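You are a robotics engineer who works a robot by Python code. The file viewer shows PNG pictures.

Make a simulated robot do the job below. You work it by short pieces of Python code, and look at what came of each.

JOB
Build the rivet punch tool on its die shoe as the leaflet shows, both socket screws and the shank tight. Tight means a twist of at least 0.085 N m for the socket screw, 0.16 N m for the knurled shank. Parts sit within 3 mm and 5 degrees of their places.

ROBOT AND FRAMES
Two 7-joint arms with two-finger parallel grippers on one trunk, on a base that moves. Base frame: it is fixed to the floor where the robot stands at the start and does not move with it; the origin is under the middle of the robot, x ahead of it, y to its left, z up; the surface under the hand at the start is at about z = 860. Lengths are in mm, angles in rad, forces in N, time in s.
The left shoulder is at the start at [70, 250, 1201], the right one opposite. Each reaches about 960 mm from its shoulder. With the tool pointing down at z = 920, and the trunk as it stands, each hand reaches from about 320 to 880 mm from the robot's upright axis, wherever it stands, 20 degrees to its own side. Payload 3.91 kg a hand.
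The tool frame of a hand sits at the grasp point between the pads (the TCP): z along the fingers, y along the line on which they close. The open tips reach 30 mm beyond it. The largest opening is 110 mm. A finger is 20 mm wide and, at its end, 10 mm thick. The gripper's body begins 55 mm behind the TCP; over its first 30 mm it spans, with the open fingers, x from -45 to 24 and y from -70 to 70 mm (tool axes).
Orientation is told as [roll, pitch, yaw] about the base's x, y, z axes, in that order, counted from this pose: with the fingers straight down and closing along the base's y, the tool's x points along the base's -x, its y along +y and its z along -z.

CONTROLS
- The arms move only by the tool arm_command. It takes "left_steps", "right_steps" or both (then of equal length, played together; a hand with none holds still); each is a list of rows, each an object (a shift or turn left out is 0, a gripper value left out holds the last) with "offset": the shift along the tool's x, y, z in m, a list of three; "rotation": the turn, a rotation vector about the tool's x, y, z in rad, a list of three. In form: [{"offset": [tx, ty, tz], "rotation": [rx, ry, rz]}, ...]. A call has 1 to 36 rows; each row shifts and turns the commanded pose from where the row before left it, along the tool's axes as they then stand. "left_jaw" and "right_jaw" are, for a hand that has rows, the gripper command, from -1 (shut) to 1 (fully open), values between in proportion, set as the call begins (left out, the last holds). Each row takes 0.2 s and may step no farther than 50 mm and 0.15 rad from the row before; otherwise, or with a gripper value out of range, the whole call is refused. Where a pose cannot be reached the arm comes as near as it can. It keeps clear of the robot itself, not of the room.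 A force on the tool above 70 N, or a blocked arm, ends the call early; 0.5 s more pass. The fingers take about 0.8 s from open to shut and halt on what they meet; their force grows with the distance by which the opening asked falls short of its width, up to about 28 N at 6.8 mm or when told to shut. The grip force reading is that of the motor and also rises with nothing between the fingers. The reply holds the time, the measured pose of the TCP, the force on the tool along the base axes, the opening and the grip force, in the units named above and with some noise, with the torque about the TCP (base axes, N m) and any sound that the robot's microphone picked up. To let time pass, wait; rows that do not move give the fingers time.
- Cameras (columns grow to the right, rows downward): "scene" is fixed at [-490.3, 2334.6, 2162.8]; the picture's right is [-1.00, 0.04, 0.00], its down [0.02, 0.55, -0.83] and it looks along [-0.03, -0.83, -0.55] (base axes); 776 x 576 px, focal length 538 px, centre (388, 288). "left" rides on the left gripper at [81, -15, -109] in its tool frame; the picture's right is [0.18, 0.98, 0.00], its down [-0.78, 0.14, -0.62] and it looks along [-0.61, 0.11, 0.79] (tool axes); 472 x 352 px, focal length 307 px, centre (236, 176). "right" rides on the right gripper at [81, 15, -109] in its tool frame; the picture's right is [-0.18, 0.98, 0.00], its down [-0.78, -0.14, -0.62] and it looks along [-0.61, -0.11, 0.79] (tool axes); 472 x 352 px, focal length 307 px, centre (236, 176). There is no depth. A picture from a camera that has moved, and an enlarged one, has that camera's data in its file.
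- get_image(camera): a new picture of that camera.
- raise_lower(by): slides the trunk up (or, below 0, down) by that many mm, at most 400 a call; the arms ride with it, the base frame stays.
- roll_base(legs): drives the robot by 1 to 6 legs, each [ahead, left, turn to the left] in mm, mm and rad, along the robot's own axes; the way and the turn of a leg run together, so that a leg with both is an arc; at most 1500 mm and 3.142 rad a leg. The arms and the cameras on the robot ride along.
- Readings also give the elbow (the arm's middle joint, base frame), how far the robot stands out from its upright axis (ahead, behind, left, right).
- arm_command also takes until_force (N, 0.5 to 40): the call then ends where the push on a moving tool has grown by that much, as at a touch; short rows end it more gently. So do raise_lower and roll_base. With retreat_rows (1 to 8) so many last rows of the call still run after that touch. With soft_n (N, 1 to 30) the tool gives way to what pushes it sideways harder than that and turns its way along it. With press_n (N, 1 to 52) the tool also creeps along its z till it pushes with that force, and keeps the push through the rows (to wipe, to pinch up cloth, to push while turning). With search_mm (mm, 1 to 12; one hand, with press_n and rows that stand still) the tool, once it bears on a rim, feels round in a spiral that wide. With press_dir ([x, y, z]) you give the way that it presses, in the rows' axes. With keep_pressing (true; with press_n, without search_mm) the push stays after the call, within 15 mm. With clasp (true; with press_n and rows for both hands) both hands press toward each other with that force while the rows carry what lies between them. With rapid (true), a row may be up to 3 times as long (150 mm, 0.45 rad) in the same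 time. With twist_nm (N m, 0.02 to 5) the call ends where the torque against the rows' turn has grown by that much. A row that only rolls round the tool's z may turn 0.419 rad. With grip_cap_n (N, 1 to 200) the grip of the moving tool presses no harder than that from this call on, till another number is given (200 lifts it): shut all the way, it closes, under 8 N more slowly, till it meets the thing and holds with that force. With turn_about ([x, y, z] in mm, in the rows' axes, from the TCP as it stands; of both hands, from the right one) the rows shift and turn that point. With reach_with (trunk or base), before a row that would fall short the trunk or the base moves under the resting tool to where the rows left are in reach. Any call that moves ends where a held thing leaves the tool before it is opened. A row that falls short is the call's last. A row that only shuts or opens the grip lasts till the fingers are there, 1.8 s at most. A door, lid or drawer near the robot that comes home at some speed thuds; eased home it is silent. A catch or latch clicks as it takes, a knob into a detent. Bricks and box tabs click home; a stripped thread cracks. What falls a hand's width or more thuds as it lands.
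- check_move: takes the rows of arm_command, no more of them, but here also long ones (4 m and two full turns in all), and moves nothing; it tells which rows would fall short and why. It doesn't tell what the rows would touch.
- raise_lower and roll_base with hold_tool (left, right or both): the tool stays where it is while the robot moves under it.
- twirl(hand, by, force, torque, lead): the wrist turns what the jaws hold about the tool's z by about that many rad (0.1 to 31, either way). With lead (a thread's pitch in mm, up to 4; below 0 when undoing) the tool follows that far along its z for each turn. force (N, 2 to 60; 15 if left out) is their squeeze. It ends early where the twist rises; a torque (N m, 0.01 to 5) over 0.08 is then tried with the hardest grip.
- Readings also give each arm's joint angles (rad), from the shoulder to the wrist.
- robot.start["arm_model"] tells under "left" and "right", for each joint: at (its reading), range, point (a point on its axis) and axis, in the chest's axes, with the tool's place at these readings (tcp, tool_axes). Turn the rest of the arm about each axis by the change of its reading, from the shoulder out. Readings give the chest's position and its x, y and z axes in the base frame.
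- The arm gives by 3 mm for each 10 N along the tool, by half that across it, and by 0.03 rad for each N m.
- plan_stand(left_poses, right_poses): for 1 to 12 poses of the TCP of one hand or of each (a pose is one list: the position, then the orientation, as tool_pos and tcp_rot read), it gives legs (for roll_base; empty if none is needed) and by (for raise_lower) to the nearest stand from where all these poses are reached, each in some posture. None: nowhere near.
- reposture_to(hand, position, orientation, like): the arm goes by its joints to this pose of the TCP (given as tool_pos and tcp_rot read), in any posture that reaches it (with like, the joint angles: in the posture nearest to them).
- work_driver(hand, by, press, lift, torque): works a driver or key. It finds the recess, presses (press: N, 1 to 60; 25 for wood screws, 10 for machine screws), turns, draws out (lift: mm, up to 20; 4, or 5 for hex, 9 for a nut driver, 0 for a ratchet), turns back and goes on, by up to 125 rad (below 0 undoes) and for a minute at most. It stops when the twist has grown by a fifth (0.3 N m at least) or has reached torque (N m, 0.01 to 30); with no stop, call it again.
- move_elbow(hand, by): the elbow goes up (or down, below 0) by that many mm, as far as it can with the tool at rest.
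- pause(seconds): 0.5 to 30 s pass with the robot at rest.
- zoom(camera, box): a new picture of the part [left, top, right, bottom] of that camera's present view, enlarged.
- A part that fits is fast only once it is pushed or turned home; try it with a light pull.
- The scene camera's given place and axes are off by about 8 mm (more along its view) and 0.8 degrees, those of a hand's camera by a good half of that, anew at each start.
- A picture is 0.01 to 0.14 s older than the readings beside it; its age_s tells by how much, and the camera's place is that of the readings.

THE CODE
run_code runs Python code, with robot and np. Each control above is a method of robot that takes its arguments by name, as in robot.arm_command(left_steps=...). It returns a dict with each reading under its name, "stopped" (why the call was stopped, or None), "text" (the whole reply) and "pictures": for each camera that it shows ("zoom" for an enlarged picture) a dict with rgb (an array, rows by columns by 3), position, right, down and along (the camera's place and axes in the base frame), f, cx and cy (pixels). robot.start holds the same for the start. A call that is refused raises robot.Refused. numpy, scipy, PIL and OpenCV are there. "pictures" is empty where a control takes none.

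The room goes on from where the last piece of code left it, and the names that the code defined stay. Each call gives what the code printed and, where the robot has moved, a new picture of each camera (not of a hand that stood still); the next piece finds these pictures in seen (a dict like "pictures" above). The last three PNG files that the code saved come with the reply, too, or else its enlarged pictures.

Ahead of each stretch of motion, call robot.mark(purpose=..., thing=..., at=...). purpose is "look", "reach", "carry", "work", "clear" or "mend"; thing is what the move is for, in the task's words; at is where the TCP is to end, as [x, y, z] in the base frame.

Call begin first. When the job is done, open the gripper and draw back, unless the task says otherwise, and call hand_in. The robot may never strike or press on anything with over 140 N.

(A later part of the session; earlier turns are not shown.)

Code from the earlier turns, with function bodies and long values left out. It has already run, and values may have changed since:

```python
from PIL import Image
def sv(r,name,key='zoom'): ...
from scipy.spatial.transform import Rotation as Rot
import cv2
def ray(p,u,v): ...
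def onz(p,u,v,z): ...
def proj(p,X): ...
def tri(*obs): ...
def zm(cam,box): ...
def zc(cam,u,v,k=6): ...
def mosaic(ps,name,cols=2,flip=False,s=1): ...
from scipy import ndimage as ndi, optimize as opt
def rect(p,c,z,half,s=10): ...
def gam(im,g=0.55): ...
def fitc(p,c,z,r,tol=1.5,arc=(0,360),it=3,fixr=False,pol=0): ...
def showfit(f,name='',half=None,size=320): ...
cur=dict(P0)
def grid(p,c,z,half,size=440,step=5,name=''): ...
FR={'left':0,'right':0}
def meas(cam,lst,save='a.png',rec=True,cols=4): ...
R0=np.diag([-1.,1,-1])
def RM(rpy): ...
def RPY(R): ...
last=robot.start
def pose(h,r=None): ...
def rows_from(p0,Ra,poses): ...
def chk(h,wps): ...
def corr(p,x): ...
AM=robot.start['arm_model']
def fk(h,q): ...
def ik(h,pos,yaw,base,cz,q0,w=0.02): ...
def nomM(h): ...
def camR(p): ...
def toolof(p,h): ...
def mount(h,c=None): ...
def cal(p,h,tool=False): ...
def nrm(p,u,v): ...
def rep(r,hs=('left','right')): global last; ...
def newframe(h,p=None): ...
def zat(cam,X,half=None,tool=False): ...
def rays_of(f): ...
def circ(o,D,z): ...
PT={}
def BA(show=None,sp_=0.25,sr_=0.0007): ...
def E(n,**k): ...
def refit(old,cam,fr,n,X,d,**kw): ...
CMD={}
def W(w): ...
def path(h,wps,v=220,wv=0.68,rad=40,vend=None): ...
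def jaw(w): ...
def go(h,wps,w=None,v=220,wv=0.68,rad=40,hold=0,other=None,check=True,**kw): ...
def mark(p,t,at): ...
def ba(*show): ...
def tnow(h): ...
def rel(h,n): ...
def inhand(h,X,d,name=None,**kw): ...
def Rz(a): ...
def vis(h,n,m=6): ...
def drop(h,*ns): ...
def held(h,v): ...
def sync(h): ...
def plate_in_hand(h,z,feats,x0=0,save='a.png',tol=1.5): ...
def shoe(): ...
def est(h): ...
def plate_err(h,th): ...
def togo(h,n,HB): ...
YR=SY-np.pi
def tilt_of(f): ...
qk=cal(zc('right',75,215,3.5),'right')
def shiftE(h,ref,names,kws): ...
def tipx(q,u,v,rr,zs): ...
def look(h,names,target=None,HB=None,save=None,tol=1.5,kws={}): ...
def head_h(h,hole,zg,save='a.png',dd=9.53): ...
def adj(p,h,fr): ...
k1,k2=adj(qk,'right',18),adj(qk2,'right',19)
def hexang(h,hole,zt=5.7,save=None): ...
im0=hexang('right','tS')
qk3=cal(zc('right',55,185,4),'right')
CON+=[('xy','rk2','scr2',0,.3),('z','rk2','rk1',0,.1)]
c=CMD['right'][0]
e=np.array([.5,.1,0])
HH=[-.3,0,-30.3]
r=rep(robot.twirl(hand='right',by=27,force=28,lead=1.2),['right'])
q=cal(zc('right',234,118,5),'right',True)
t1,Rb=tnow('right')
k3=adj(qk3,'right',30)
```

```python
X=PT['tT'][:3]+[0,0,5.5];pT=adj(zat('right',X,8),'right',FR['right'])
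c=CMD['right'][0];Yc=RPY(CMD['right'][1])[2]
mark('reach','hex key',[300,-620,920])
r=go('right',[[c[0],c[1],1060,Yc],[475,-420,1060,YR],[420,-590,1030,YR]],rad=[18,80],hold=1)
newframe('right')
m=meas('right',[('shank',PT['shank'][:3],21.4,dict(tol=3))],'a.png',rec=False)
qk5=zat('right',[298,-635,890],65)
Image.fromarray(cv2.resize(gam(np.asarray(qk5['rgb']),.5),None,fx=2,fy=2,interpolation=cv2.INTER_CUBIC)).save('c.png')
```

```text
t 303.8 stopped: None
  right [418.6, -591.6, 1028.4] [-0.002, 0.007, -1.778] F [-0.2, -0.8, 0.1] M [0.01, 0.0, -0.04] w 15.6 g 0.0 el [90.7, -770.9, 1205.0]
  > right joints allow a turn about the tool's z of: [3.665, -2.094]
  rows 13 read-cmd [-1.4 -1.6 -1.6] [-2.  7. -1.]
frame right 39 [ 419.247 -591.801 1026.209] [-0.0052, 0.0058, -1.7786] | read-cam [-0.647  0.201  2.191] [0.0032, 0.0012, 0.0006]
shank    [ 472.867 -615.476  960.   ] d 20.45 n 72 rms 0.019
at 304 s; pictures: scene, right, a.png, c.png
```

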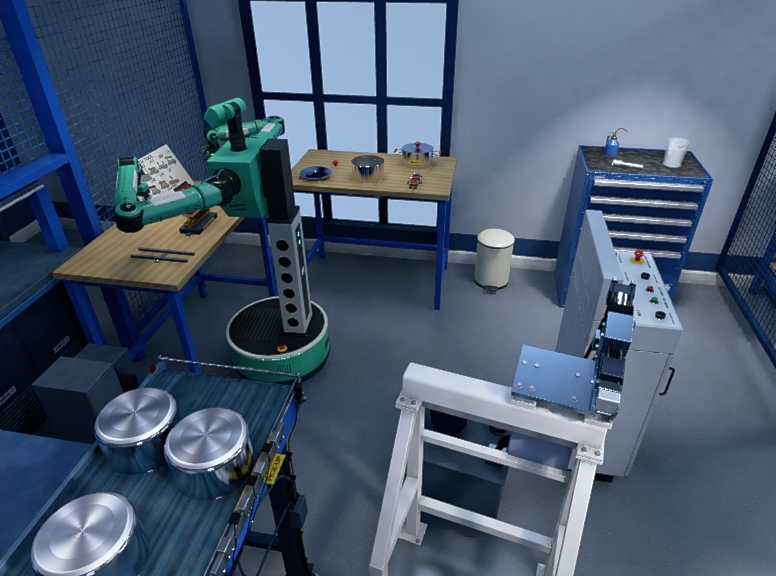

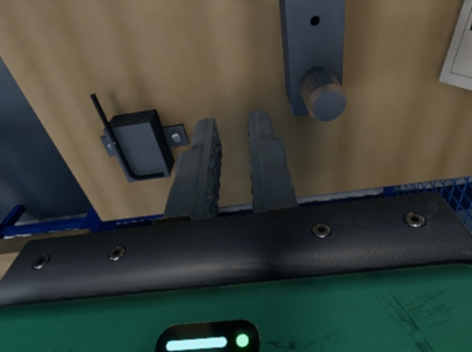

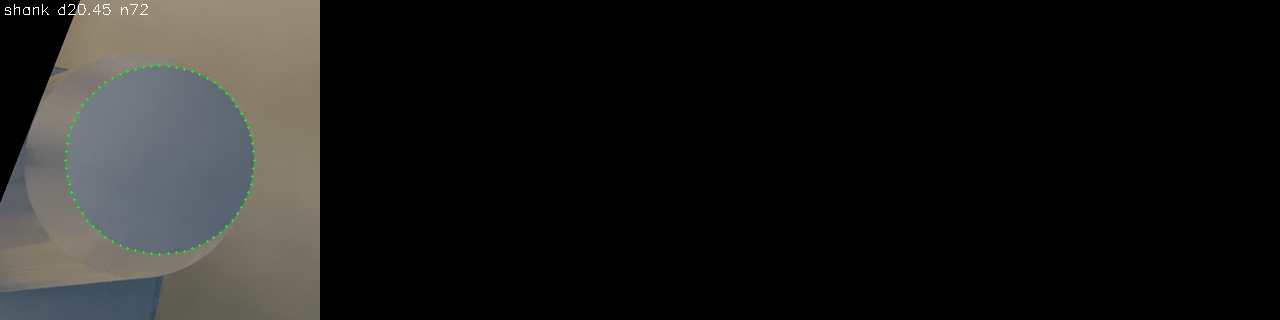

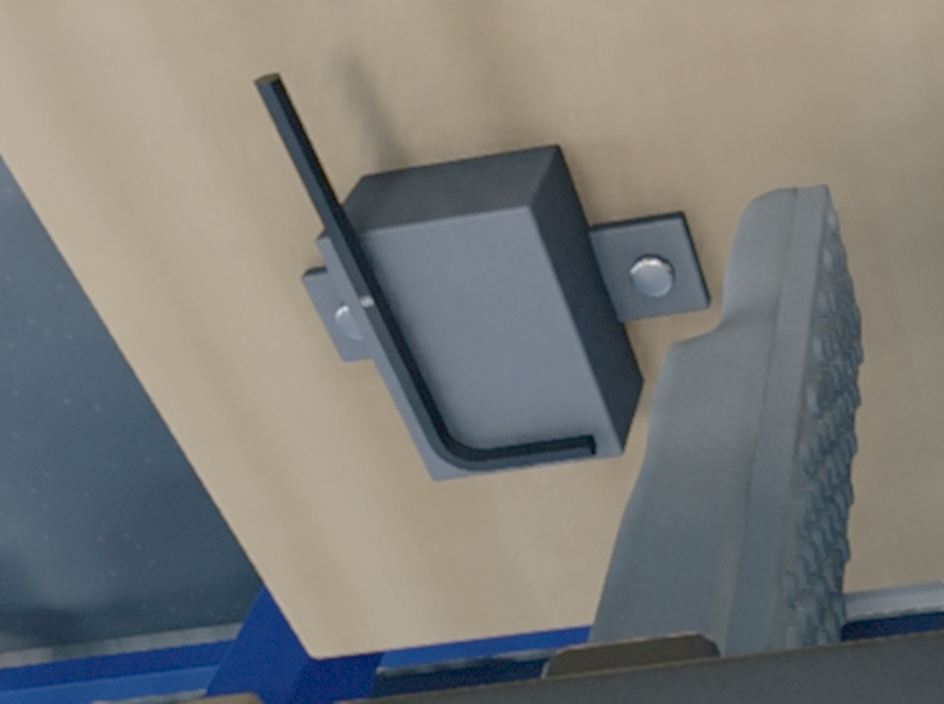

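```python
CON+=[('xy','rk3','scr1',0,.3),('z','rk3','rk2',0,.1),('r','rk3','rk2',0,.02)]
m=meas('right',[('shank',[472.87,-615.5,960],20.45,dict(tol=.6)),('rk3',[484,-578.4,906.8],6.15,dict(tol=1.6,fixr=True))],None)
ba('shank','rk3')
k5=adj(qk5,'right',39);k1=adj(qk,'right',18);k3=adj(qk3,'right',30)
print('foot',onz(k5,558/2,146/2,861),onz(k5,365/2,176/2,861),tri((k5,558/2,146/2),(k3,675/2,337/2),(k1,638/2,283/2)))
print('top corner',tri((k5,528/2,207/2),(k3,565/2,517/2),(k1,560/2,440/2)))
Ke,e_=tri((k5,268/2,79/2),(k1,112/2,296/2));print('key end',Ke,e_)
mosaic([grid(k5,[300,-622,0],893.5,65,size=1040,step=5)],'a.png',1)
a_=np.array([.206,.979,0]);b_=np.array([.979,-.206,0])
for u,v in[(90,303),(108,286),(132,281),(134,289),(114,307),(91,311)]:
    o,d=ray(k1,u/2,v/2);X=o+d*((Ke-o)@a_)/(d@a_)-Ke;print(round(X@b_,2),round(X[2],2))
def ikR(h,pos,Rt,base,cz,q0,w=0.02):
    Rb=Rz(base[2]);pt=Rb.T@(np.array(pos)-[base[0],base[1],cz]);Rt=Rb.T@Rt
    rg=np.array(AM[h]['range']);q0=np.clip(q0,rg[:,0]+.02,rg[:,1]-.02)
    def f(q):
        p_,R,_=fk(h,q);return np.r_[(p_-pt)/100,Rot.from_matrix(R.T@Rt).as_rotvec()*2,w*(q-q0)]
    s=opt.least_squares(f,q0,bounds=(rg[:,0]+.01,rg[:,1]-.01))
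    P=fk(h,s.x)[2]
    return s.x,np.linalg.norm(s.fun[:6])*100,Rb@P[3]+[base[0],base[1],cz],Rb@P[5]+[base[0],base[1],cz]
def gripR(a,b,roll,pitch):
    n=np.cross(b,a);z1=np.sin(roll)*b-np.cos(roll)*n;y=np.cos(roll)*b+np.sin(roll)*n
    z=np.cos(pitch)*z1-np.sin(pitch)*a;return np.stack([np.cross(y,z),y,z],1)
print(last['right_joint angles'],last['chest position'])
```

```text
shank    [ 472.868 -615.482  960.   ] d 20.45 n 72 rms 0.020
rk3      [ 483.297 -578.011  906.8  ] d 6.14 n 72 rms 0.011
cost 152.0 pad [ 9.637  0.966 30.059]
left rot mrad [-8.8  7.3 -1.7] t [-1.63  5.17 -1.29] sd [0.7 0.9 1.2] [0.22 0.18 0.52]
right rot mrad [ 2.2  3.2 -7.4] t [-1.4   0.36 -3.93] sd [1.2 1.2 1. ] [0.28 0.26 0.54]
 rk3     [ 483.84 -578.31  906.8 ] d 6.15 sd [0.29 0.47 1.15] 1
 shank   [ 475.15 -623.68  945.59] d 22.16 sd [0.4  0.65 1.82] 2
foot [ 327.049 -610.419  861.   ] [ 284.217 -601.137  861.   ] (array([ 326.856, -610.915,  860.191]), [0.28, 0.06, 0.32])
top corner (array([ 327.823, -610.405,  889.796]), [0.43, 0.03, 0.44])
key end [ 298.584 -568.761  893.113] [0.25, 0.25]
-1.91 0.98
-1.27 -1.78
1.61 -2.11
2.79 -0.54
1.94 2.32
-0.86 2.49
[1.384, 1.62, -1.332, 2.306, -1.524, 1.6, -0.805] [108.1, -118.6, 1201.0]
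at 304 s; pictures: a.png
```

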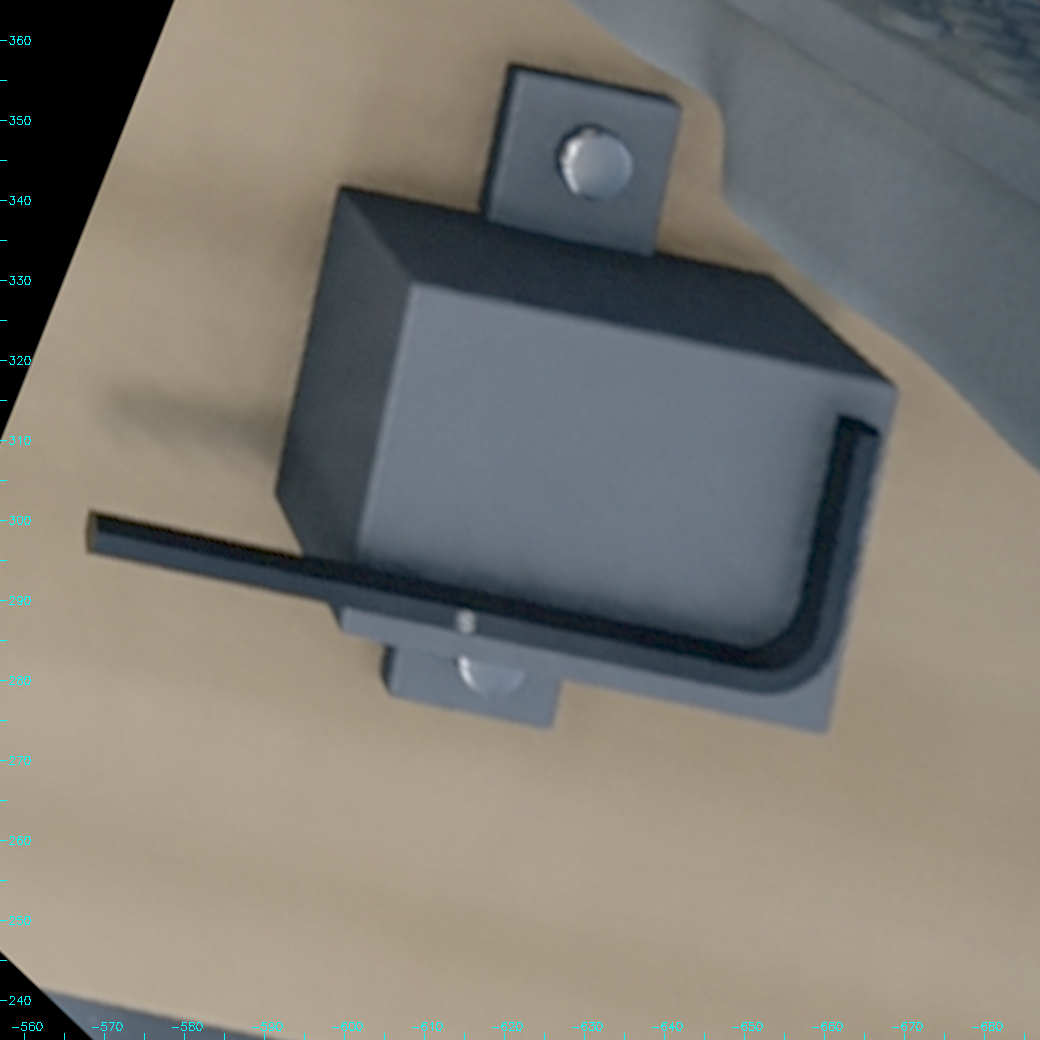

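```python
KE=np.array([298.5,-568.7,893.1]);KA=np.array([19,89.1,0]);KA/=np.linalg.norm(KA);KB=np.array([KA[1],-KA[0],0]);KK=KE-91.1*KA
def pickpose(roll,pitch,L=72,dep=22):
    R=gripR(KA,KB,roll,pitch);return KK+L*KA-dep*R[:,2],R
def usepose(X,az,roll,pitch,L=72,dep=22):
    a=np.array([np.cos(az),np.sin(az),0]);b=np.array([0,0,-1.]);R=gripR(a,b,roll,pitch);return X-33*b+L*a-dep*R[:,2],R
q0=np.array(last['right_joint angles']);rd=np.radians
def track(q,poses,base,cz,n=8):
    worst=0
    for (p0,Ra),(p1,Rb_) in zip(poses[:-1],poses[1:]):
        rv=Rot.from_matrix(Rb_@Ra.T).as_rotvec()
        for t in np.linspace(0,1,n+1)[1:]:
            q,e,el,wr=ikR('right',p0+(p1-p0)*t,Rot.from_rotvec(rv*t).as_matrix()@Ra,base,cz,q);worst=max(worst,e)
    return q,round(worst,1),el.round(),wr.round()
for base,cz in[((108,-118.6,-.1275),1201),((108,-118.6,-.1275),1330),((0,-105,-.1275),1201),((0,-20,-.1275),1201)]:
    print(base,cz)
    for ro,pi in[(30,0),(30,25)]:
        print(' pick',ro,pi,*track(q0,[CMD['right'],pickpose(rd(ro),rd(pi))],base,cz))
        for az in(-40,-10):
            print('   use',az,*[np.round(x,2) for x in ikR('right',*usepose(np.array([448,-266,991.]),rd(az),rd(ro),rd(pi)),base,cz,np.array([1.4,1.1,-1.5,2.1,-1.6,.8,-1.5]))])
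for ro,pi in[(30,0),(30,15),(30,20),(30,25),(30,30)]:
    p,R=pickpose(rd(ro),rd(pi));tip=R.T@(KK+33*KB-p);b=cal(cur['right'],'right',True)
    print(ro,pi,tip.round(1),proj(b,R0@tip).round(),proj(b,R0@R.T@(KK-p)).round())
```

```text
(108, -118.6, -0.1275) 1201
 pick 30 0 [ 1.561  2.305 -2.146  2.503 -2.15   0.714 -1.182] 37.0 [-151. -647. 1193.] [ 194. -612. 1062.]
   use -40 [ 0.93  1.32 -1.18  2.5  -2.04  0.51  1.82] 11.3 [ 189.59 -766.26 1140.18] [ 398.16 -460.23 1127.31]
   use -10 [ 1.64  1.16 -1.88  2.27 -0.9   0.49  0.62] 0.1 [ 273.26 -751.62 1208.84] [ 487.   -459.37 1129.93]
 pick 30 25 [ 1.807  1.862 -2.556  2.503 -2.816  1.32  -0.383] 86.0 [  -4. -744. 1162.] [ 272. -542. 1019.]
   use -40 [ 1.55  1.29 -1.81  2.29 -0.8   0.53  0.7 ] 0.09 [ 220.78 -765.99 1195.04] [ 464.79 -497.38 1120.01]
   use -10 [ 1.53  1.   -1.75  1.99 -0.55  0.99  0.33] 0.04 [ 331.88 -725.67 1190.69] [ 578.18 -457.95 1120.08]
(108, -118.6, -0.1275) 1330
 pick 30 0 [ 1.577  2.022 -2.556  2.381 -2.852  0.62  -0.54 ] 18.9 [ -68. -714. 1313.] [ 198. -584. 1091.]
   use -40 [ 1.25  1.23 -1.97  2.38 -0.04 -0.3  -0.44] 0.08 [ 236.04 -758.86 1276.63] [ 385.12 -452.94 1129.97]
   use -10 [ 1.45  1.05 -2.05  2.13 -0.7   0.31  0.15] 0.08 [ 307.22 -736.58 1297.73] [ 486.99 -459.34 1129.96]
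 pick 30 25 [ 1.387  1.235 -2.556  2.432 -2.852  1.55   0.343] 46.1 [ 230. -762. 1290.] [ 274. -466. 1071.]
   use -40 [ 1.33  1.18 -1.95  2.14 -0.6   0.38  0.22] 0.07 [ 255.67 -754.67 1285.52] [ 464.78 -497.35 1120.05]
   use -10 [ 1.3   0.93 -1.79  1.86 -0.62  0.92  0.12] 0.04 [ 345.28 -710.63 1258.75] [ 578.18 -457.94 1120.09]
(0, -105, -0.1275) 1201
 pick 30 0 [ 1.165  1.841 -1.741  2.485 -2.471  0.838 -0.487] 0.0 [ -98. -737. 1234.] [ 191. -565. 1077.]
   use -40 [ 0.96  1.14 -1.09  2.24 -1.87  0.61  1.63] 0.18 [ 143.15 -732.47 1104.14] [ 385.21 -453.07 1129.94]
   use -10 [ 1.58  0.99 -1.78  1.94 -0.71  0.63  0.44] 0.06 [ 225.01 -711.63 1200.97] [ 486.97 -459.33 1129.97]
 pick 30 25 [ 1.228  1.511 -1.836  2.503 -2.68   1.528 -0.164] 16.6 [  22. -760. 1183.] [ 236. -487. 1054.]
   use -40 [ 1.56  1.1  -1.79  1.97 -0.61  0.63  0.55] 0.06 [ 186.81 -729.85 1197.49] [ 464.77 -497.35 1120.04]
   use -10 [ 1.49  0.82 -1.67  1.62 -0.5   1.18  0.26] 0.04 [ 282.16 -673.   1178.86] [ 578.16 -457.94 1120.09]
(0, -20, -0.1275) 1201
 pick 30 0 [ 1.241  1.94  -1.756  2.297 -2.194  0.691 -0.85 ] 0.0 [-134. -637. 1239.] [ 191. -565. 1077.]
   use -40 [ 1.47  1.35 -1.68  2.15 -1.29  0.4   1.1 ] 0.19 [  91.52 -670.97 1190.03] [ 385.16 -453.07 1129.9 ]
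   use -10 [ 1.49  1.13 -1.66  1.85 -0.66  0.83  0.3 ] 0.05 [ 173.9  -649.62 1185.69] [ 486.96 -459.31 1129.99]
 pick 30 25 [ 1.112  1.735 -1.698  2.419 -2.687  1.257 -0.334] 0.0 [ -59. -664. 1220.] [ 219. -480. 1059.]
   use -40 [ 1.47  1.22 -1.67  1.86 -0.56  0.85  0.43] 0.05 [ 138.74 -660.95 1185.31] [ 464.76 -497.33 1120.06]
   use -10 [ 1.48  0.93 -1.66  1.54 -0.5   1.35  0.18] 0.04 [ 246.78 -613.08 1178.72] [ 578.16 -457.93 1120.1 ]
30 0 [-72.   28.6  38.5] [294. 210.] [254. 234.]
30 15 [-65.3  28.6  56.6] [290. 186.] [252. 211.]
30 20 [-62.   28.6  62.1] [288. 178.] [251. 203.]
30 25 [-58.3  28.6  67.4] [287. 169.] [251. 195.]
30 30 [-54.1  28.6  72.3] [286. 161.] [250. 187.]
at 304 s; pictures: none, as the robot has not moved
```

```python
def path(h,wps,v=220,wv=0.68,rad=40):
    P=[CMD[h]]+[W(w) for w in wps];Rs=P[0][1]
    Q=np.c_[np.array([p for p,R in P]),np.array([Rot.from_matrix(R@Rs.T).as_rotvec() for p,R in P])]
    pts=[Q[0]]
    for i in range(1,len(Q)-1):
        a,b=np.linalg.norm(Q[i,:3]-Q[i-1,:3]),np.linalg.norm(Q[i+1,:3]-Q[i,:3])
        rr=rad[i-1] if hasattr(rad,'__len__') else rad
        A=Q[i]+(Q[i-1]-Q[i])*min(.5,rr/max(a,1e-6));B=Q[i]+(Q[i+1]-Q[i])*min(.5,rr/max(b,1e-6))
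        for t in np.linspace(0,1,12): pts.append((1-t)**2*A+2*t*(1-t)*Q[i]+t*t*B)
    pts.append(Q[-1]);pts=np.array(pts);d=np.diff(pts,axis=0)
    s=np.r_[0,np.cumsum(np.maximum(np.linalg.norm(d[:,:3],axis=1)/v,np.linalg.norm(d[:,3:],axis=1)/wv)+1e-9)]/0.2
    n=1
    while True:
        k=np.arange(n);prof=np.minimum(1,np.minimum((k+1)*.45,(n-k)*.36))
        if prof.sum()>=s[-1]: break
        n+=1
    ss=np.cumsum(prof)/prof.sum()*s[-1]
    out=np.stack([np.interp(ss,s,pts[:,j]) for j in range(6)],1)
    return [(o[:3],Rot.from_rotvec(o[3:]).as_matrix()@Rs) for o in out]
RO,PI=rd(30),rd(18)
pp,RP=pickpose(RO,PI,72,21);print(pp,RPY(RP))
us=[usepose(PT[n][:3]+[0,0,3],rd(az),RO,PI) for n,az in(('tS',-15),('tS',-45),('tT',-22),('tT',-50))]
print(robot.plan_stand(right_poses=[[*map(float,p),*map(float,RPY(R))] for p,R in[(pp,RP),(pp-40*RP[:,2],RP)]+us]+[[475,-624,950,0,0,float(YR)],[457,-221,1040,0,0,float(YR)]])['text'])
print(track(q0,[(CMD['right'][0]+[-108,65,0],CMD['right'][1]),(pp-35*RP[:,2],RP),(pp,RP)],(0,-54,-.1275),1201))
mark('reach','hex key',pp)
leg=Rz(0.1275)@[-108,65,0]
r=rep(robot.roll_base(legs=[[float(leg[0]),float(leg[1]),0]]));sync('right');sync('left');print(r['chest position'])
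newframe('right')
qk6=zat('right',[298,-622,890],62)
mosaic([grid(qk6,[300,-622,0],893.1,65,size=1040,step=5)],'a.png',1)
```

```text
[ 286.103 -578.951  910.396] [ 0.546 -0.271 -1.942]
legs: []
by: 200.0
(array([ 1.477,  1.772, -2.023,  2.464, -2.64 ,  1.206, -0.41 ]), np.float64(14.6), array([ -79., -693., 1199.]), array([ 210., -503., 1067.]))
t 305.4 stopped: None
  left [492.0, 125.4, 1110.5] [0.001, 0.001, 1.366] F [0.8, 0.9, -0.1] M [-0.01, 0.02, -0.03] w 76.1 g 0.1 el [380.0, 471.3, 1216.7]
  right [311.4, -525.0, 1027.7] [-0.001, 0.006, -1.776] F [-0.7, -0.1, 0.4] M [0.0, -0.02, 0.03] w 15.6 g 0.0 el [-15.3, -707.4, 1209.1]
[-0.4, -53.3, 1200.5]
frame right 40 [ 312.492 -525.392 1029.52 ] [-0.0012, 0.0074, -1.7762] | read-cam [-1.092  0.392 -1.82 ] [0.0002, -0.0014, 0.0002]
at 305 s; pictures: scene, right, left, a.png
```

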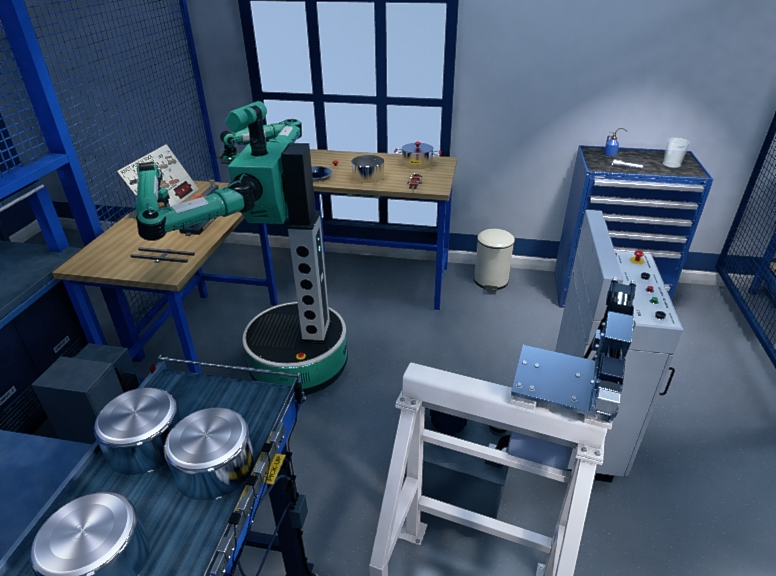

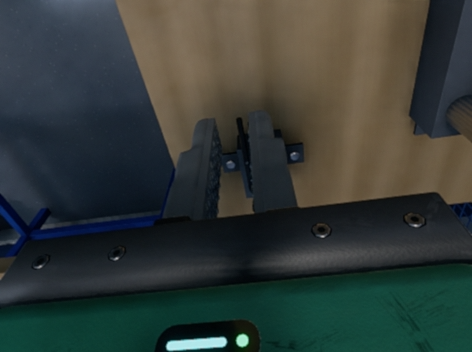

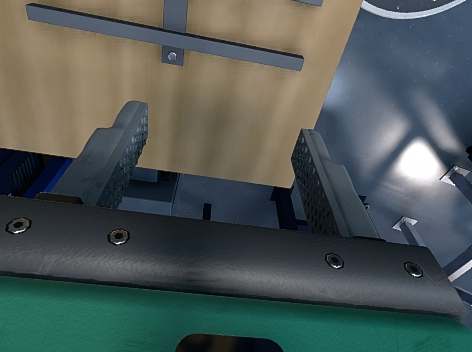

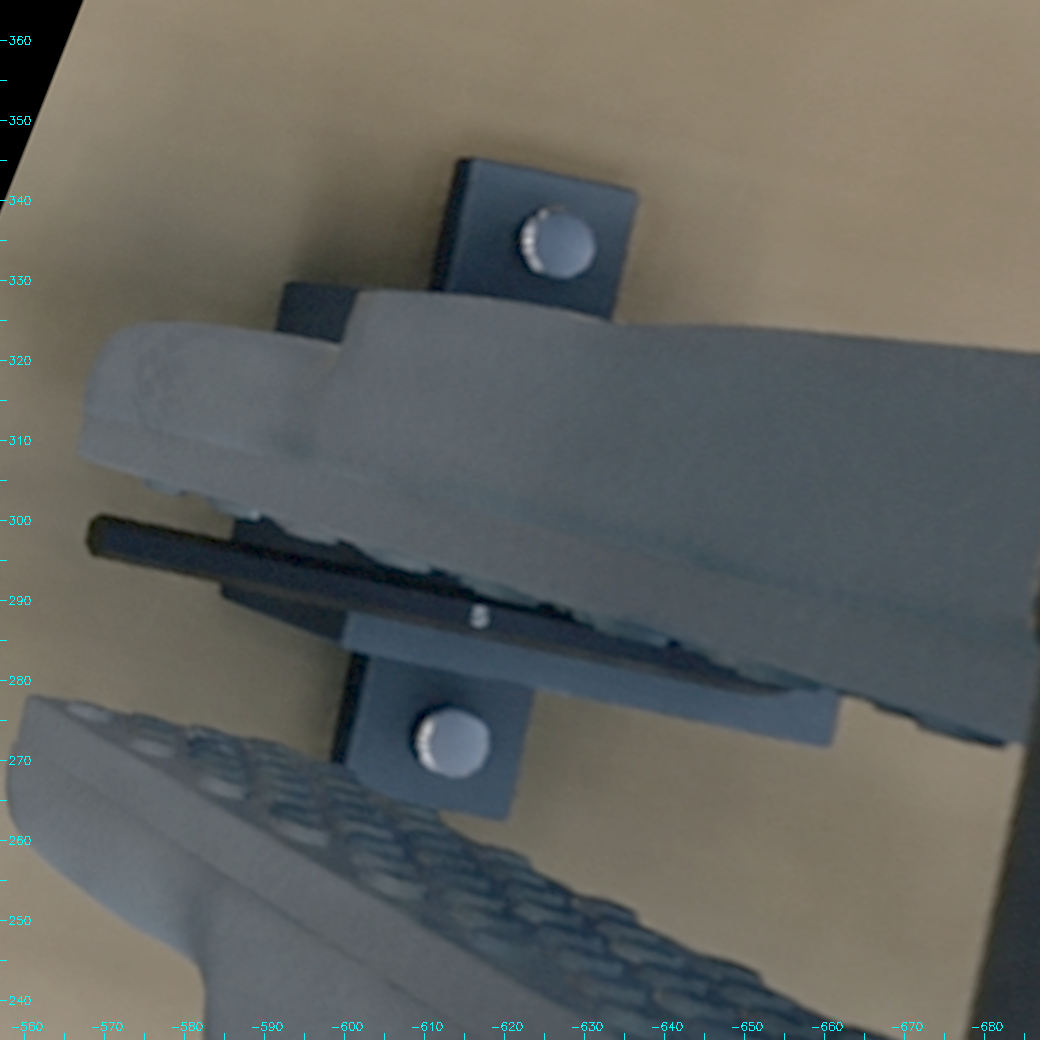

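```python
def chkp(h,poses):
    r=robot.check_move(**{h+'_steps':rows_from(*CMD[h],poses)});print(r['text']);return r
for pi,back in((18,30),(18,20),(14,30),(12,30)):
    pp,RP=pickpose(RO,rd(pi),72,21)
    print(pi,back,end=' ');chkp('right',path('right',[(pp-back*RP[:,2]+[0,0,25],RP),(pp-back*RP[:,2],RP),(pp,RP)],rad=10))
    u1=usepose(PT['tS'][:3]+[0,0,25],rd(-15),RO,rd(pi));u2=usepose(PT['tS'][:3]+[0,0,3],rd(-45),RO,rd(pi));u3=usepose(PT['tT'][:3]+[0,0,3],rd(-22),RO,rd(pi))
    mid=(np.array([440,-520,1060.]),Rot.from_rotvec(Rot.from_matrix(u1[1]@RP.T).as_rotvec()*.35).as_matrix()@RP)
    chkp('right',[(pp-back*RP[:,2],RP),(pp,RP),(pp+[15,0,60],RP),mid,u1,u2,u3])
```

```text
18 30 right hand would fall short: row 5, 6 (row 5: joint 4 at its end (1 is at the shoulder); short by 14.0 mm and 0.105 rad; another posture of the arm reaches the last pose; with reach_with the robot looks for a place from which the rows are in reach)
right hand would fall short: row 1 (row 1: joint 4 at its end (1 is at the shoulder); short by 28.0 mm and 0.157 rad; another posture of the arm reaches the last pose; with reach_with the robot looks for a place from which the rows are in reach)
18 20 right hand would fall short: row 5 (row 5: joint 4 at its end (1 is at the shoulder); short by 20.0 mm and 0.122 rad; another posture of the arm reaches the last pose; with reach_with the robot looks for a place from which the rows are in reach)
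right hand would fall short: row 1 (row 1: joint 4 at its end (1 is at the shoulder); short by 11.0 mm and 0.07 rad; another posture of the arm reaches the last pose; with reach_with the robot looks for a place from which the rows are in reach)
14 30 right hand would fall short: row 5 (row 5: joint 4 at its end (1 is at the shoulder); short by 23.0 mm and 0.122 rad; another posture of the arm reaches the last pose; with reach_with the robot looks for a place from which the rows are in reach)
right hand would fall short: row 1 (row 1: joint 4 at its end (1 is at the shoulder); short by 17.0 mm and 0.087 rad; another posture of the arm reaches the last pose; with reach_with the robot looks for a place from which the rows are in reach)
12 30 right hand would fall short: row 5 (row 5: joint 4 at its end (1 is at the shoulder); short by 24.0 mm and 0.122 rad; another posture of the arm reaches the last pose; with reach_with the robot looks for a place from which the rows are in reach)
right hand would fall short: row 1 (row 1: joint 4 at its end (1 is at the shoulder); short by 6.0 mm and 0.035 rad; another posture of the arm reaches the last pose; with reach_with the robot looks for a place from which the rows are in reach)
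at 305 s; pictures: scene
```

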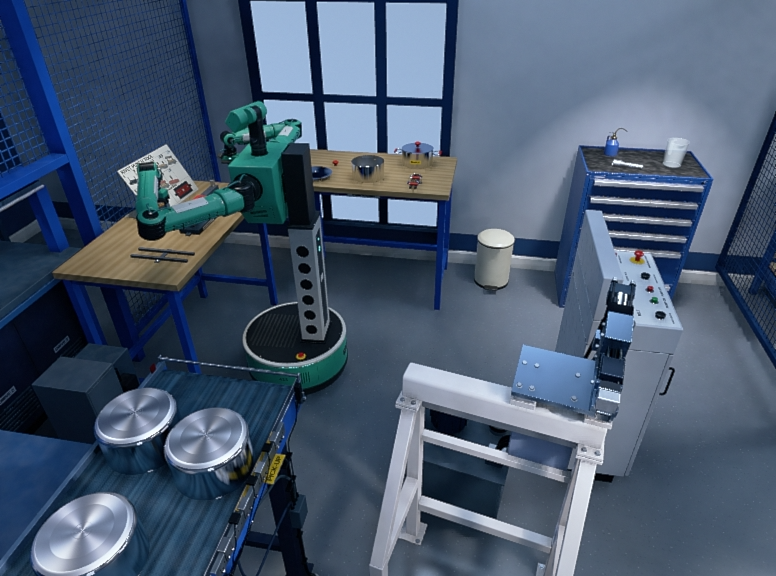

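```python
leg=Rz(0.1275)@[-52,32,0]
r=rep(robot.roll_base(legs=[[float(leg[0]),float(leg[1]),0]]));sync('right');sync('left');print(r['chest position'])
PI=rd(18);pp,RP=pickpose(RO,PI,72,21)
r=go('right',[(pp-50*RP[:,2]+[0,0,10],RP),(pp-22*RP[:,2],RP)],rad=15,w=26,v=150,hold=1)
print(r['right_joint angles'])
newframe('right')
qk7=zat('right',[295,-620,893],55)
mosaic([grid(qk7,[300,-622,0],893.1,65,size=1040,step=5)],'a.png',1)
```

```text
t 307.1 stopped: None
  left [441.8, 158.8, 1107.8] [0.005, 0.003, 1.367] F [0.1, 0.6, 0.1] M [-0.02, -0.03, 0.02] w 76.1 g 0.0 el [326.2, 503.0, 1213.6]
  right [261.6, -494.3, 1027.4] [-0.003, 0.006, -1.775] F [0.7, 0.5, -0.3] M [0.01, -0.01, -0.02] w 15.6 g 0.0 el [-65.6, -673.7, 1205.2]
[-50.7, -19.8, 1199.9]
t 309.0 stopped: None
  right [275.9, -568.1, 928.4] [0.545, -0.27, -1.944] F [-0.2, -0.9, 0.6] M [-0.02, 0.0, 0.02] w 25.7 g 0.0 el [-101.2, -670.1, 1215.6]
  > right joints allow a turn about the tool's z of: [3.491, -2.618]
  rows 9 read-cmd [-1.4  2.  -0.1] [-1.  1. -2.]
[1.145, 1.717, -1.587, 2.382, -2.503, 1.182, -0.447]
frame right 41 [ 275.746 -568.887  930.496] [0.5445, -0.2705, -1.943] | read-cam [ 0.154  0.787 -2.096] [0.0005, 0.0005, -0.001]
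at 309 s; pictures: scene, right, left, a.png
```

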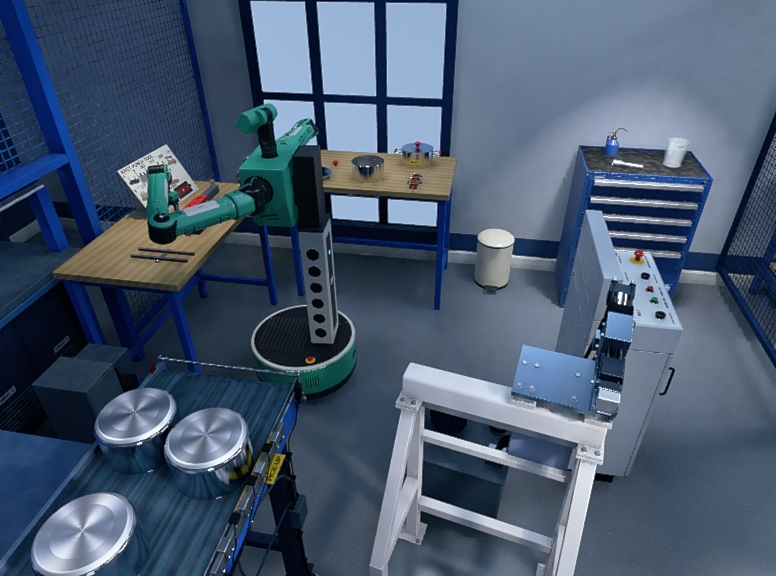

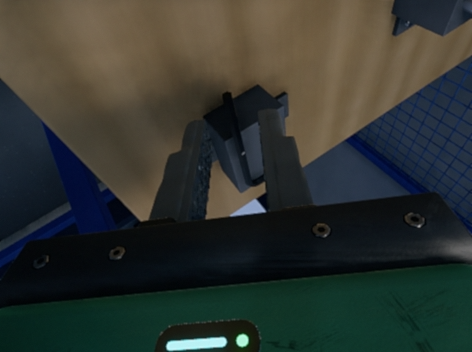

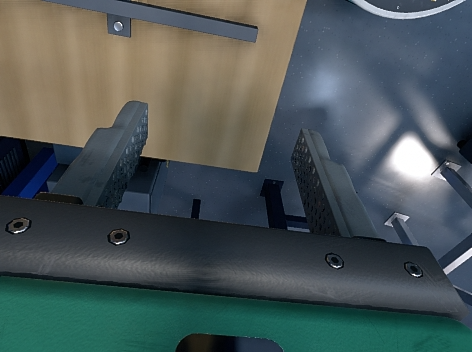

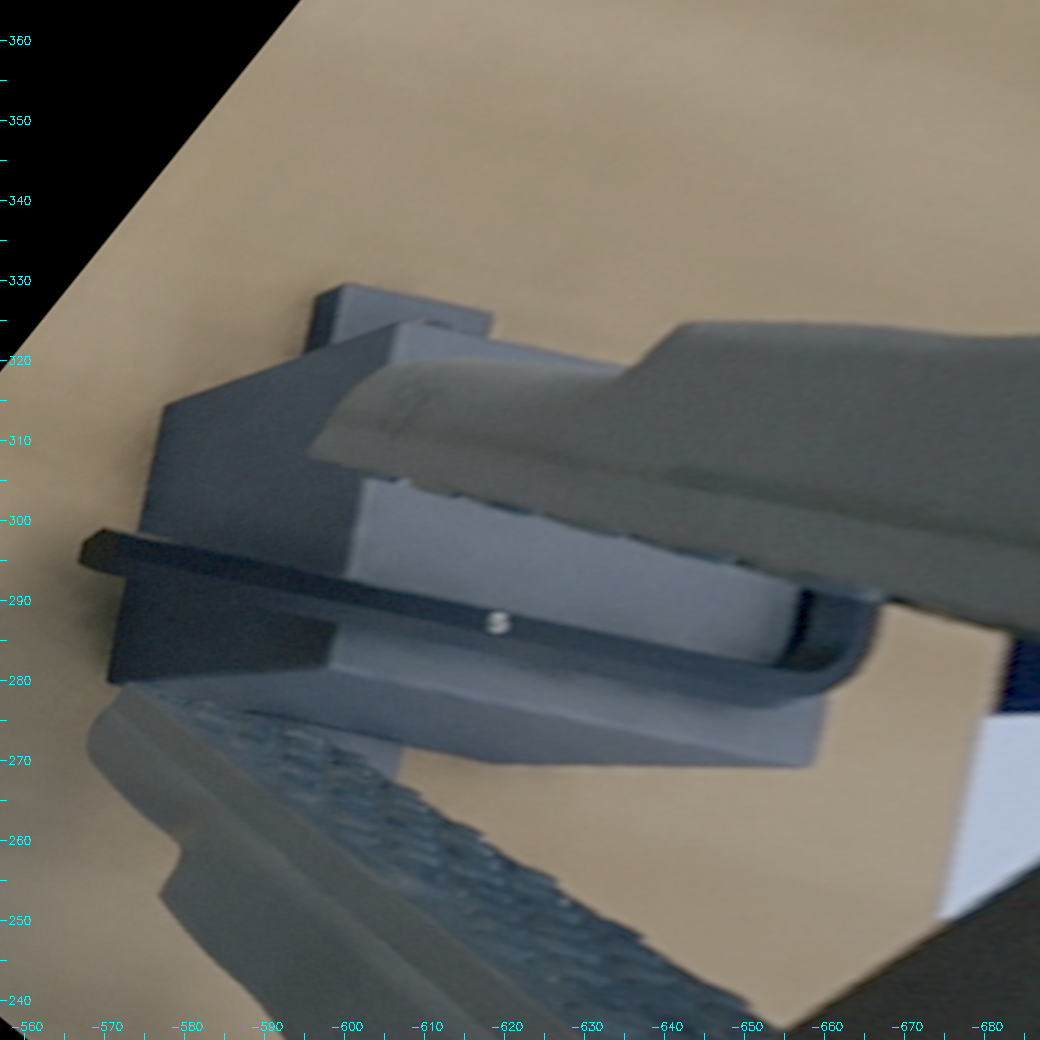

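```python
def gp(px,py,z,c=(300,-622),half=65,size=1040): 
    s=size/(2*half);return np.array([c[0]+half-py/s,c[1]+half-px/s,z])
O39=dict(nrf=(342,185),nlf=(276,494),nrt=(412,283),nlt=(341,631),flt=(828,733),frt=(899,387),ke=(93,532))
O41=dict(nlf=(108,681),nrf=(164,406),nlt=(328,667),nrt=(395,322),flt=(812,768),ke=(91,551))
def blk(x):
    a=np.array([np.cos(x[3]),np.sin(x[3]),0]);b=np.array([a[1],-a[0],0]);o=x[:3];w,l,h=x[4:7];z=np.array([0,0,1.])
    return dict(nlf=o,nrf=o+w*b,nlt=o+h*z,nrt=o+w*b+h*z,flt=o-l*a+h*z,frt=o-l*a+w*b+h*z,ke=o+x[7]*a+x[8]*b+(h+2.5)*z)
def res(x):
    B=blk(x);out=[]
    for O,p,z,t in((O39,k5,893.5,np.zeros(3)),(O41,qk7,893.1,x[9:12])):
        for k,px in O.items():
            d=gp(*px,z)-p['position'];d/=np.linalg.norm(d);out+=list(np.cross(B[k]+t-p['position'],d)/0.2)
    return np.r_[out,(x[2]-860.7)/.4,x[9:12]/1.5]
s=opt.least_squares(res,[284,-601,861,1.36,44,62,30,34,7,0,0,0]);BK=s.x;print(s.x,np.abs(s.fun).max())
KE=blk(BK)['ke'];KK=KE-91.1*KA;off=BK[9:12];print(KE)
pp,RP=pickpose(RO,PI,72,21)
t0,Ra=toolof(cur['right'],'right');d=pp+off-t0;print(d,Ra.T@d,Rot.from_matrix(Ra.T@RP).as_rotvec())
r=go('right',[(CMD['right'][0]+d,RP)],v=40,w=18,hold=1)
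newframe('right')
qk8=zat('right',[295,-610,893],50)
mosaic([grid(qk8,[300,-622,0],893.1,65,size=1040,step=5)],'a.png',1)
```

```text
[ 283.304 -601.189  860.691    1.364   44.886   63.186   28.367   34.495    7.175   -1.314    0.19     1.388] 1.1875017204848604
[ 297.414 -568.905  891.558]
[  7.958 -10.078 -20.253] [-0.845 -1.531 23.917] [-0.001  0.    -0.001]
t 310.2 stopped: None
  right [284.3, -578.7, 908.8] [0.543, -0.27, -1.944] F [-1.4, -0.3, -0.9] M [-0.01, 0.0, -0.01] w 17.8 g 0.0 el [-87.2, -670.6, 1212.1]
  > right joints allow a turn about the tool's z of: [3.491, -2.618]
  rows 6 read-cmd [-0.9  1.5  0.5] [-3.  1. -2.]
frame right 42 [ 283.595 -580.392  909.444] [0.5448, -0.2718, -1.9452] | read-cam [ 0.705  1.692 -0.644] [-0.0018, 0.0018, 0.0012]
at 310 s; pictures: scene, right, a.png
```

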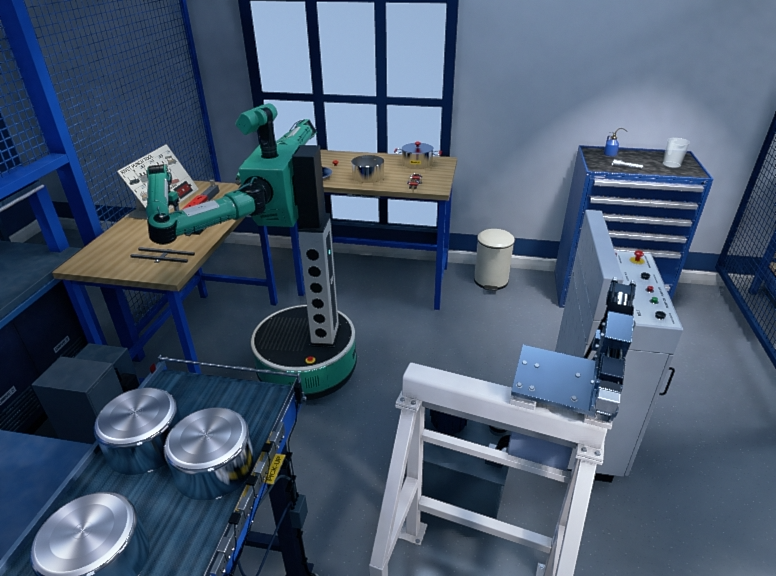

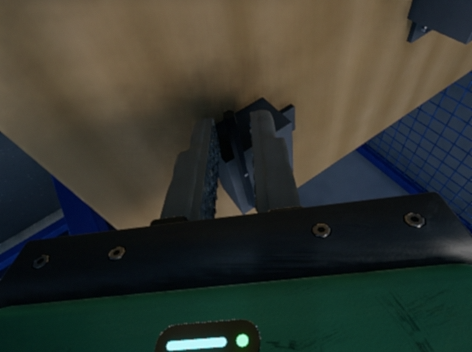

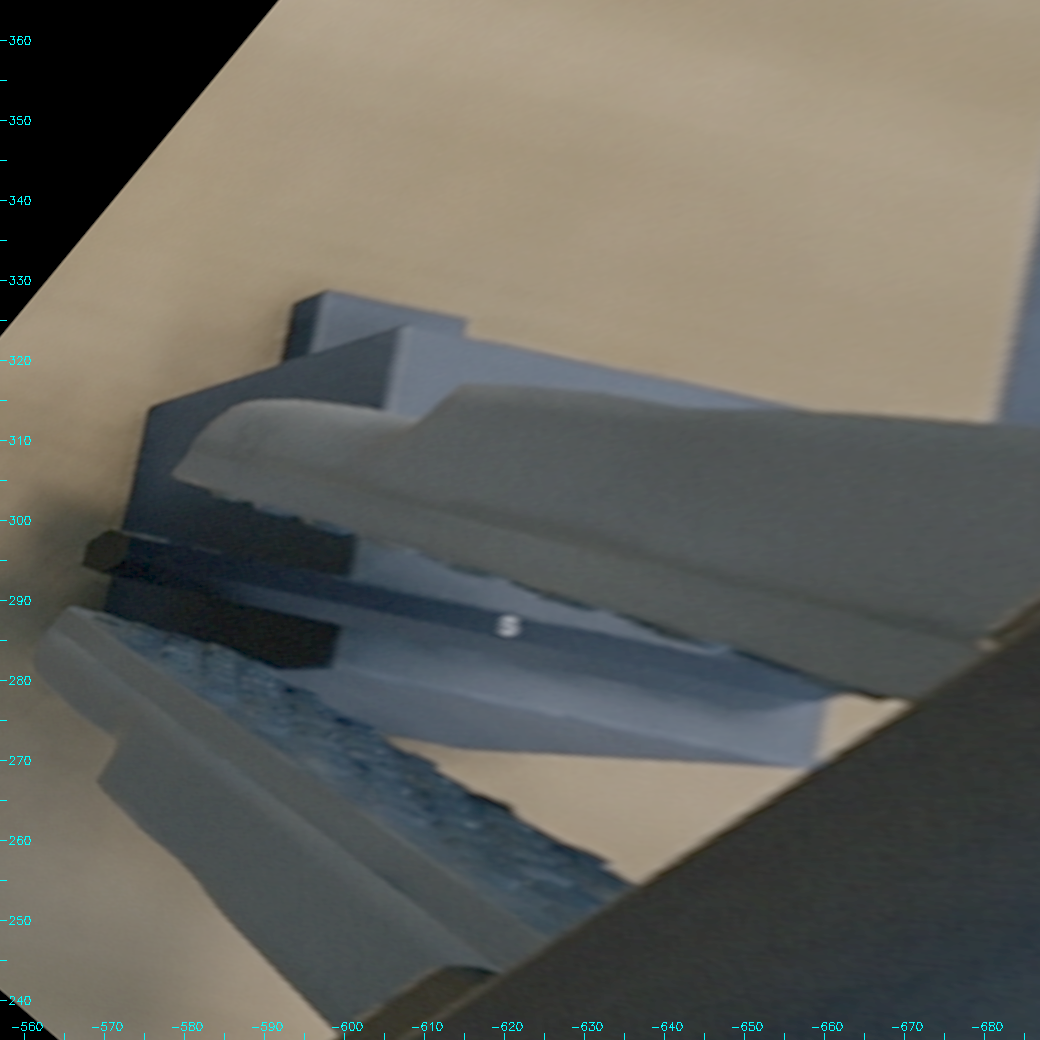

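```python
O42=dict(nrf=(150,408),nlt=(332,667),nrt=(398,326),flt=(815,768),ke=(105,552))
def res(x):
    B=blk(x);out=[]
    for O,p,z,t in((O39,k5,893.5,np.zeros(3)),(O41,qk7,893.1,x[9:12]),(O42,qk8,893.1,x[12:15])):
        for k,px in O.items():
            d=gp(*px,z)-p['position'];d/=np.linalg.norm(d);out+=list(np.cross(B[k]+t-p['position'],d)/0.2)
    return np.r_[out,(x[2]-860.7)/.4,x[9:15]/1.5]
s=opt.least_squares(res,np.r_[BK[:12],0,0,0]);BK=s.x;print(s.x,np.abs(s.fun).max())
KE=blk(BK)['ke'];KK=KE-91.1*KA;t0,Ra=toolof(cur['right'],'right')
inT=lambda X:Ra.T@(X+BK[12:15]-t0)
G0=inT(KK+72*KA);TIP0=inT(KK+33*KB);END0=inT(KE);print('grip',G0,'end',END0,'tip',TIP0)
assert abs(G0[1])<1.3 and 18<G0[2]<24
PICK=(CMD['right'][0].copy(),CMD['right'][1].copy());PICKM=est('right')
r=go('right',[],w=0)
assert 2<r['right_width']<7
mark('carry','hex key',usepose(PT['tS'][:3]+[0,0,3],rd(-15),RO,PI)[0])
r=go('right',[(CMD['right'][0]+[0,0,25],RP)],v=60,hold=1)
newframe('right')
qa=cal(zc('right',230,125,6),'right',True);qb=cal(zc('right',283,180,6),'right',True)
mosaic([gam(np.asarray(q['rgb']),.45) for q in(qa,qb)],'a.png',2,s=1.5)
```

```text
[ 283.292 -601.169  860.692    1.364   44.861   63.251   28.381   34.414    7.31    -1.319    0.196    1.385   -1.586   -1.308    1.107] 1.6926167009241055
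grip [-0.255  0.261 20.591] end [17.896  0.21  14.645] tip [-63.476  29.047  58.636]
t 310.8 stopped: None
  right [284.5, -579.0, 908.9] [0.543, -0.27, -1.944] F [0.3, 0.4, -0.8] M [-0.02, 0.01, 0.02] w 4.2 g 28.1 el [-87.2, -670.6, 1212.1]
  > right joints allow a turn about the tool's z of: [3.491, -2.618]
  rows 1 read-cmd [-0.7  1.2  0.6] [-3.  1. -2.]
t 312.0 stopped: None
  right [285.0, -579.6, 933.3] [0.543, -0.269, -1.943] F [-0.3, 0.2, -0.2] M [0.0, -0.02, 0.04] w 4.2 g 27.9 el [-100.4, -668.8, 1217.2]
  > right joints allow a turn about the tool's z of: [3.491, -2.443]
  rows 5 read-cmd [-0.2  0.6  0. ] [-3.  2. -1.]
frame right 43 [ 284.3   -578.634  934.655] [0.5422, -0.272, -1.9438] | read-cam [ 0.7   -0.966 -1.355] [0.0008, 0.003, 0.0008]
at 312 s; pictures: scene, right, a.png
```

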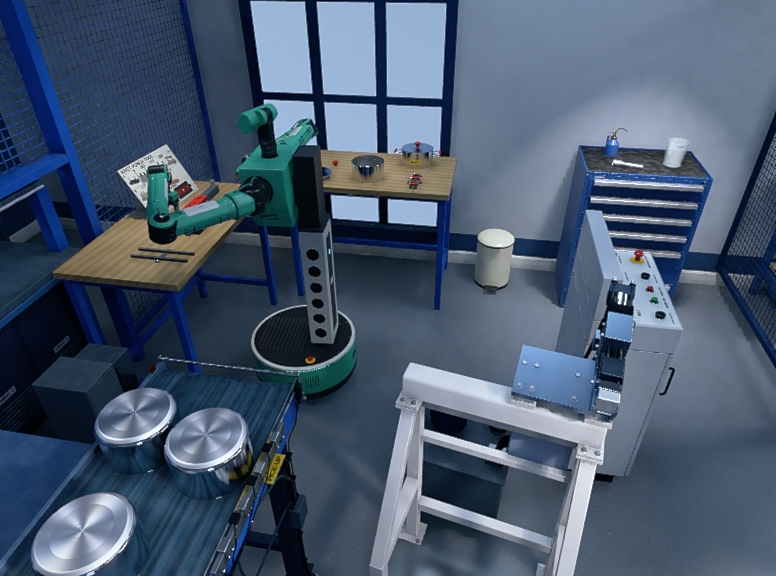

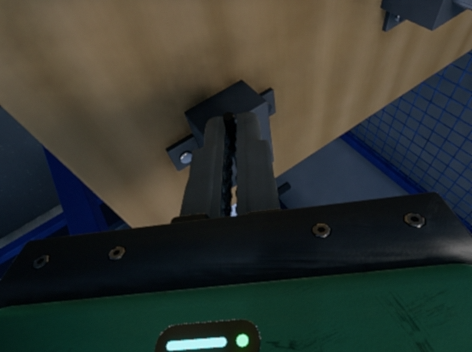

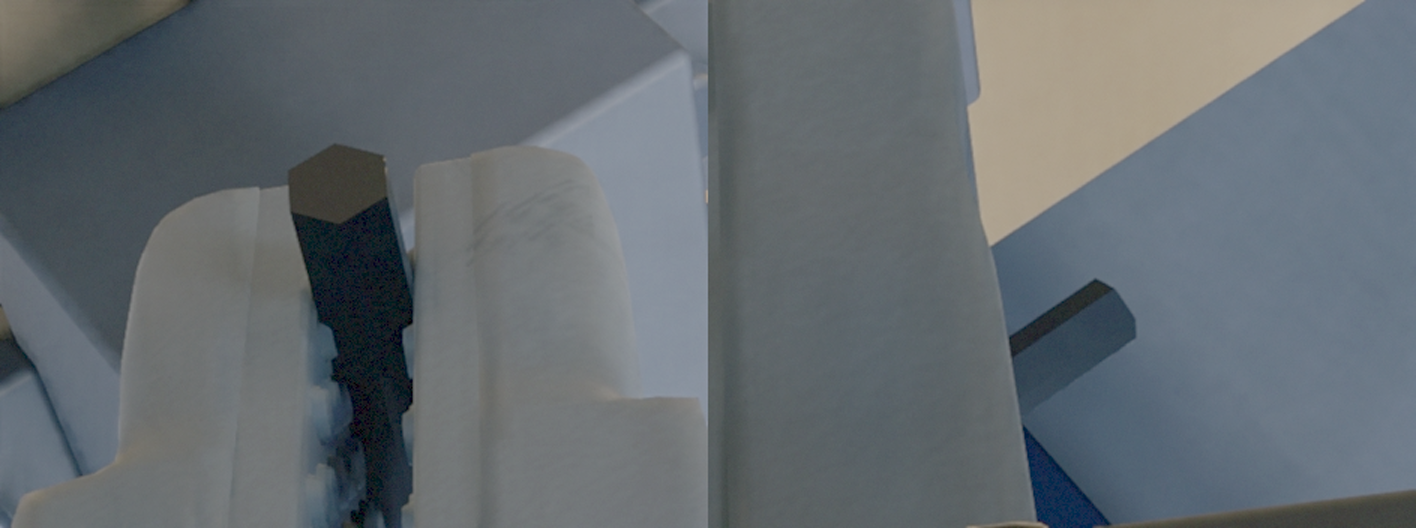

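```python
Rn=RP.T@np.stack([KA,KB,np.cross(KB,KA)],1)   # a,b,n in the tool frame
def keypose(x):
    R=Rot.from_rotvec([0,x[2],x[5]]).as_matrix()@Rot.from_rotvec(Rn[:,0]*x[3]).as_matrix()@Rn
    G=np.array([G0[0]+x[0],x[6],G0[2]+x[1]]);K=G-72*R[:,0]
    return K,R,33+x[4]
rc=4.95/np.sqrt(3)
def keyverts(x):
    K,R,S_=keypose(x);a,b,n=R.T;th=np.arange(6)*np.pi/3
    return (K+91.1*a+rc*(np.outer(np.cos(th),b)+np.outer(np.sin(th),n)),K+S_*b+rc*(np.outer(np.cos(th),a)+np.outer(np.sin(th),n)),b)
def pj(q,X): return proj(q,np.array(X)@R0)
def drawkey(q,x,s=2,g=.45):
    im=cv2.resize(gam(np.asarray(q['rgb']),g),None,fx=s,fy=s,interpolation=cv2.INTER_CUBIC)
    e,t,b=keyverts(x)
    for P in list(e)+list(t)+list(t-4*b):
        u,v=pj(q,P)*s;cv2.circle(im,(int(round(u)),int(round(v))),1,(0,255,0),-1)
    return im
Eo=np.array([(288,170),(336,143),(384,155),(388,196),(339,224),(291,211)])/1.5
To=(np.array([(1096,278),(1114,288),(1136,319),(1136,337)])-[708,0])/1.5
e,t,b=keyverts(np.zeros(7));print(pj(qa,e)*1.5,pj(qb,t)*1.5+[708,0])
def match(P,O):
    D=np.linalg.norm((O-O.mean(0))[:,None]-(P-P.mean(0))[None],axis=-1);return opt.linear_sum_assignment(D)[1]
ie=match(pj(qa,e),Eo)
cam_t=R0@qb['position'];front=np.argsort(np.linalg.norm(t-cam_t,axis=1))[:4];it=front[match(pj(qb,t[front]),To)];print(ie,it)
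def resk(x):
    e,t,b=keyverts(x);return np.r_[(pj(qa,e[ie])-Eo).ravel()/.8,(pj(qb,t[it])-To).ravel()/.8,x/[.4,.4,.01,.015,.4,.006,.15]]
s=opt.least_squares(resk,np.zeros(7));KX=s.x;print(KX,s.fun.round(1))
K,Rk,S_=keypose(KX);TIP=K+S_*Rk[:,1];print('tip',TIP)
mosaic([drawkey(qa,KX,1.5),drawkey(qb,KX,1.5)],'a.png',2)
im=gam(rect(pT,PT['tT'][:3],PT['tT'][2]+5.4,7,50),.35);im=cv2.fastNlMeansDenoisingColored(im,None,10,10)
mosaic([cv2.resize(im0,(700,700)),im],'b.png',2)
```

```text
[[377.715 139.385]
 [380.218 179.517]
 [332.699 207.536]
 [283.389 194.678]
 [282.007 154.522]
 [328.817 127.24 ]] [[1118.072  268.363]
 [1138.244  298.696]
 [1138.792  317.738]
 [1119.578  306.654]
 [1099.859  276.975]
 [1098.906  257.734]]
[4 5 0 1 2 3] [5 0 1 2]
[-0.794 -0.467 -0.006  0.001 -0.246  0.005  0.119] [ 0.7  0.3 -0.3  0.3  0.4  0.5 -0.8 -0.3  0.4 -0.5 -0.7 -0.5 -0.  -0.5  1.   0.1 -0.6 -0.4 -0.3  0.5 -2.  -1.2 -0.6  0.1 -0.6  0.9  0.8]
tip [-64.836  28.132  57.585]
at 312 s; pictures: a.png, b.png
```

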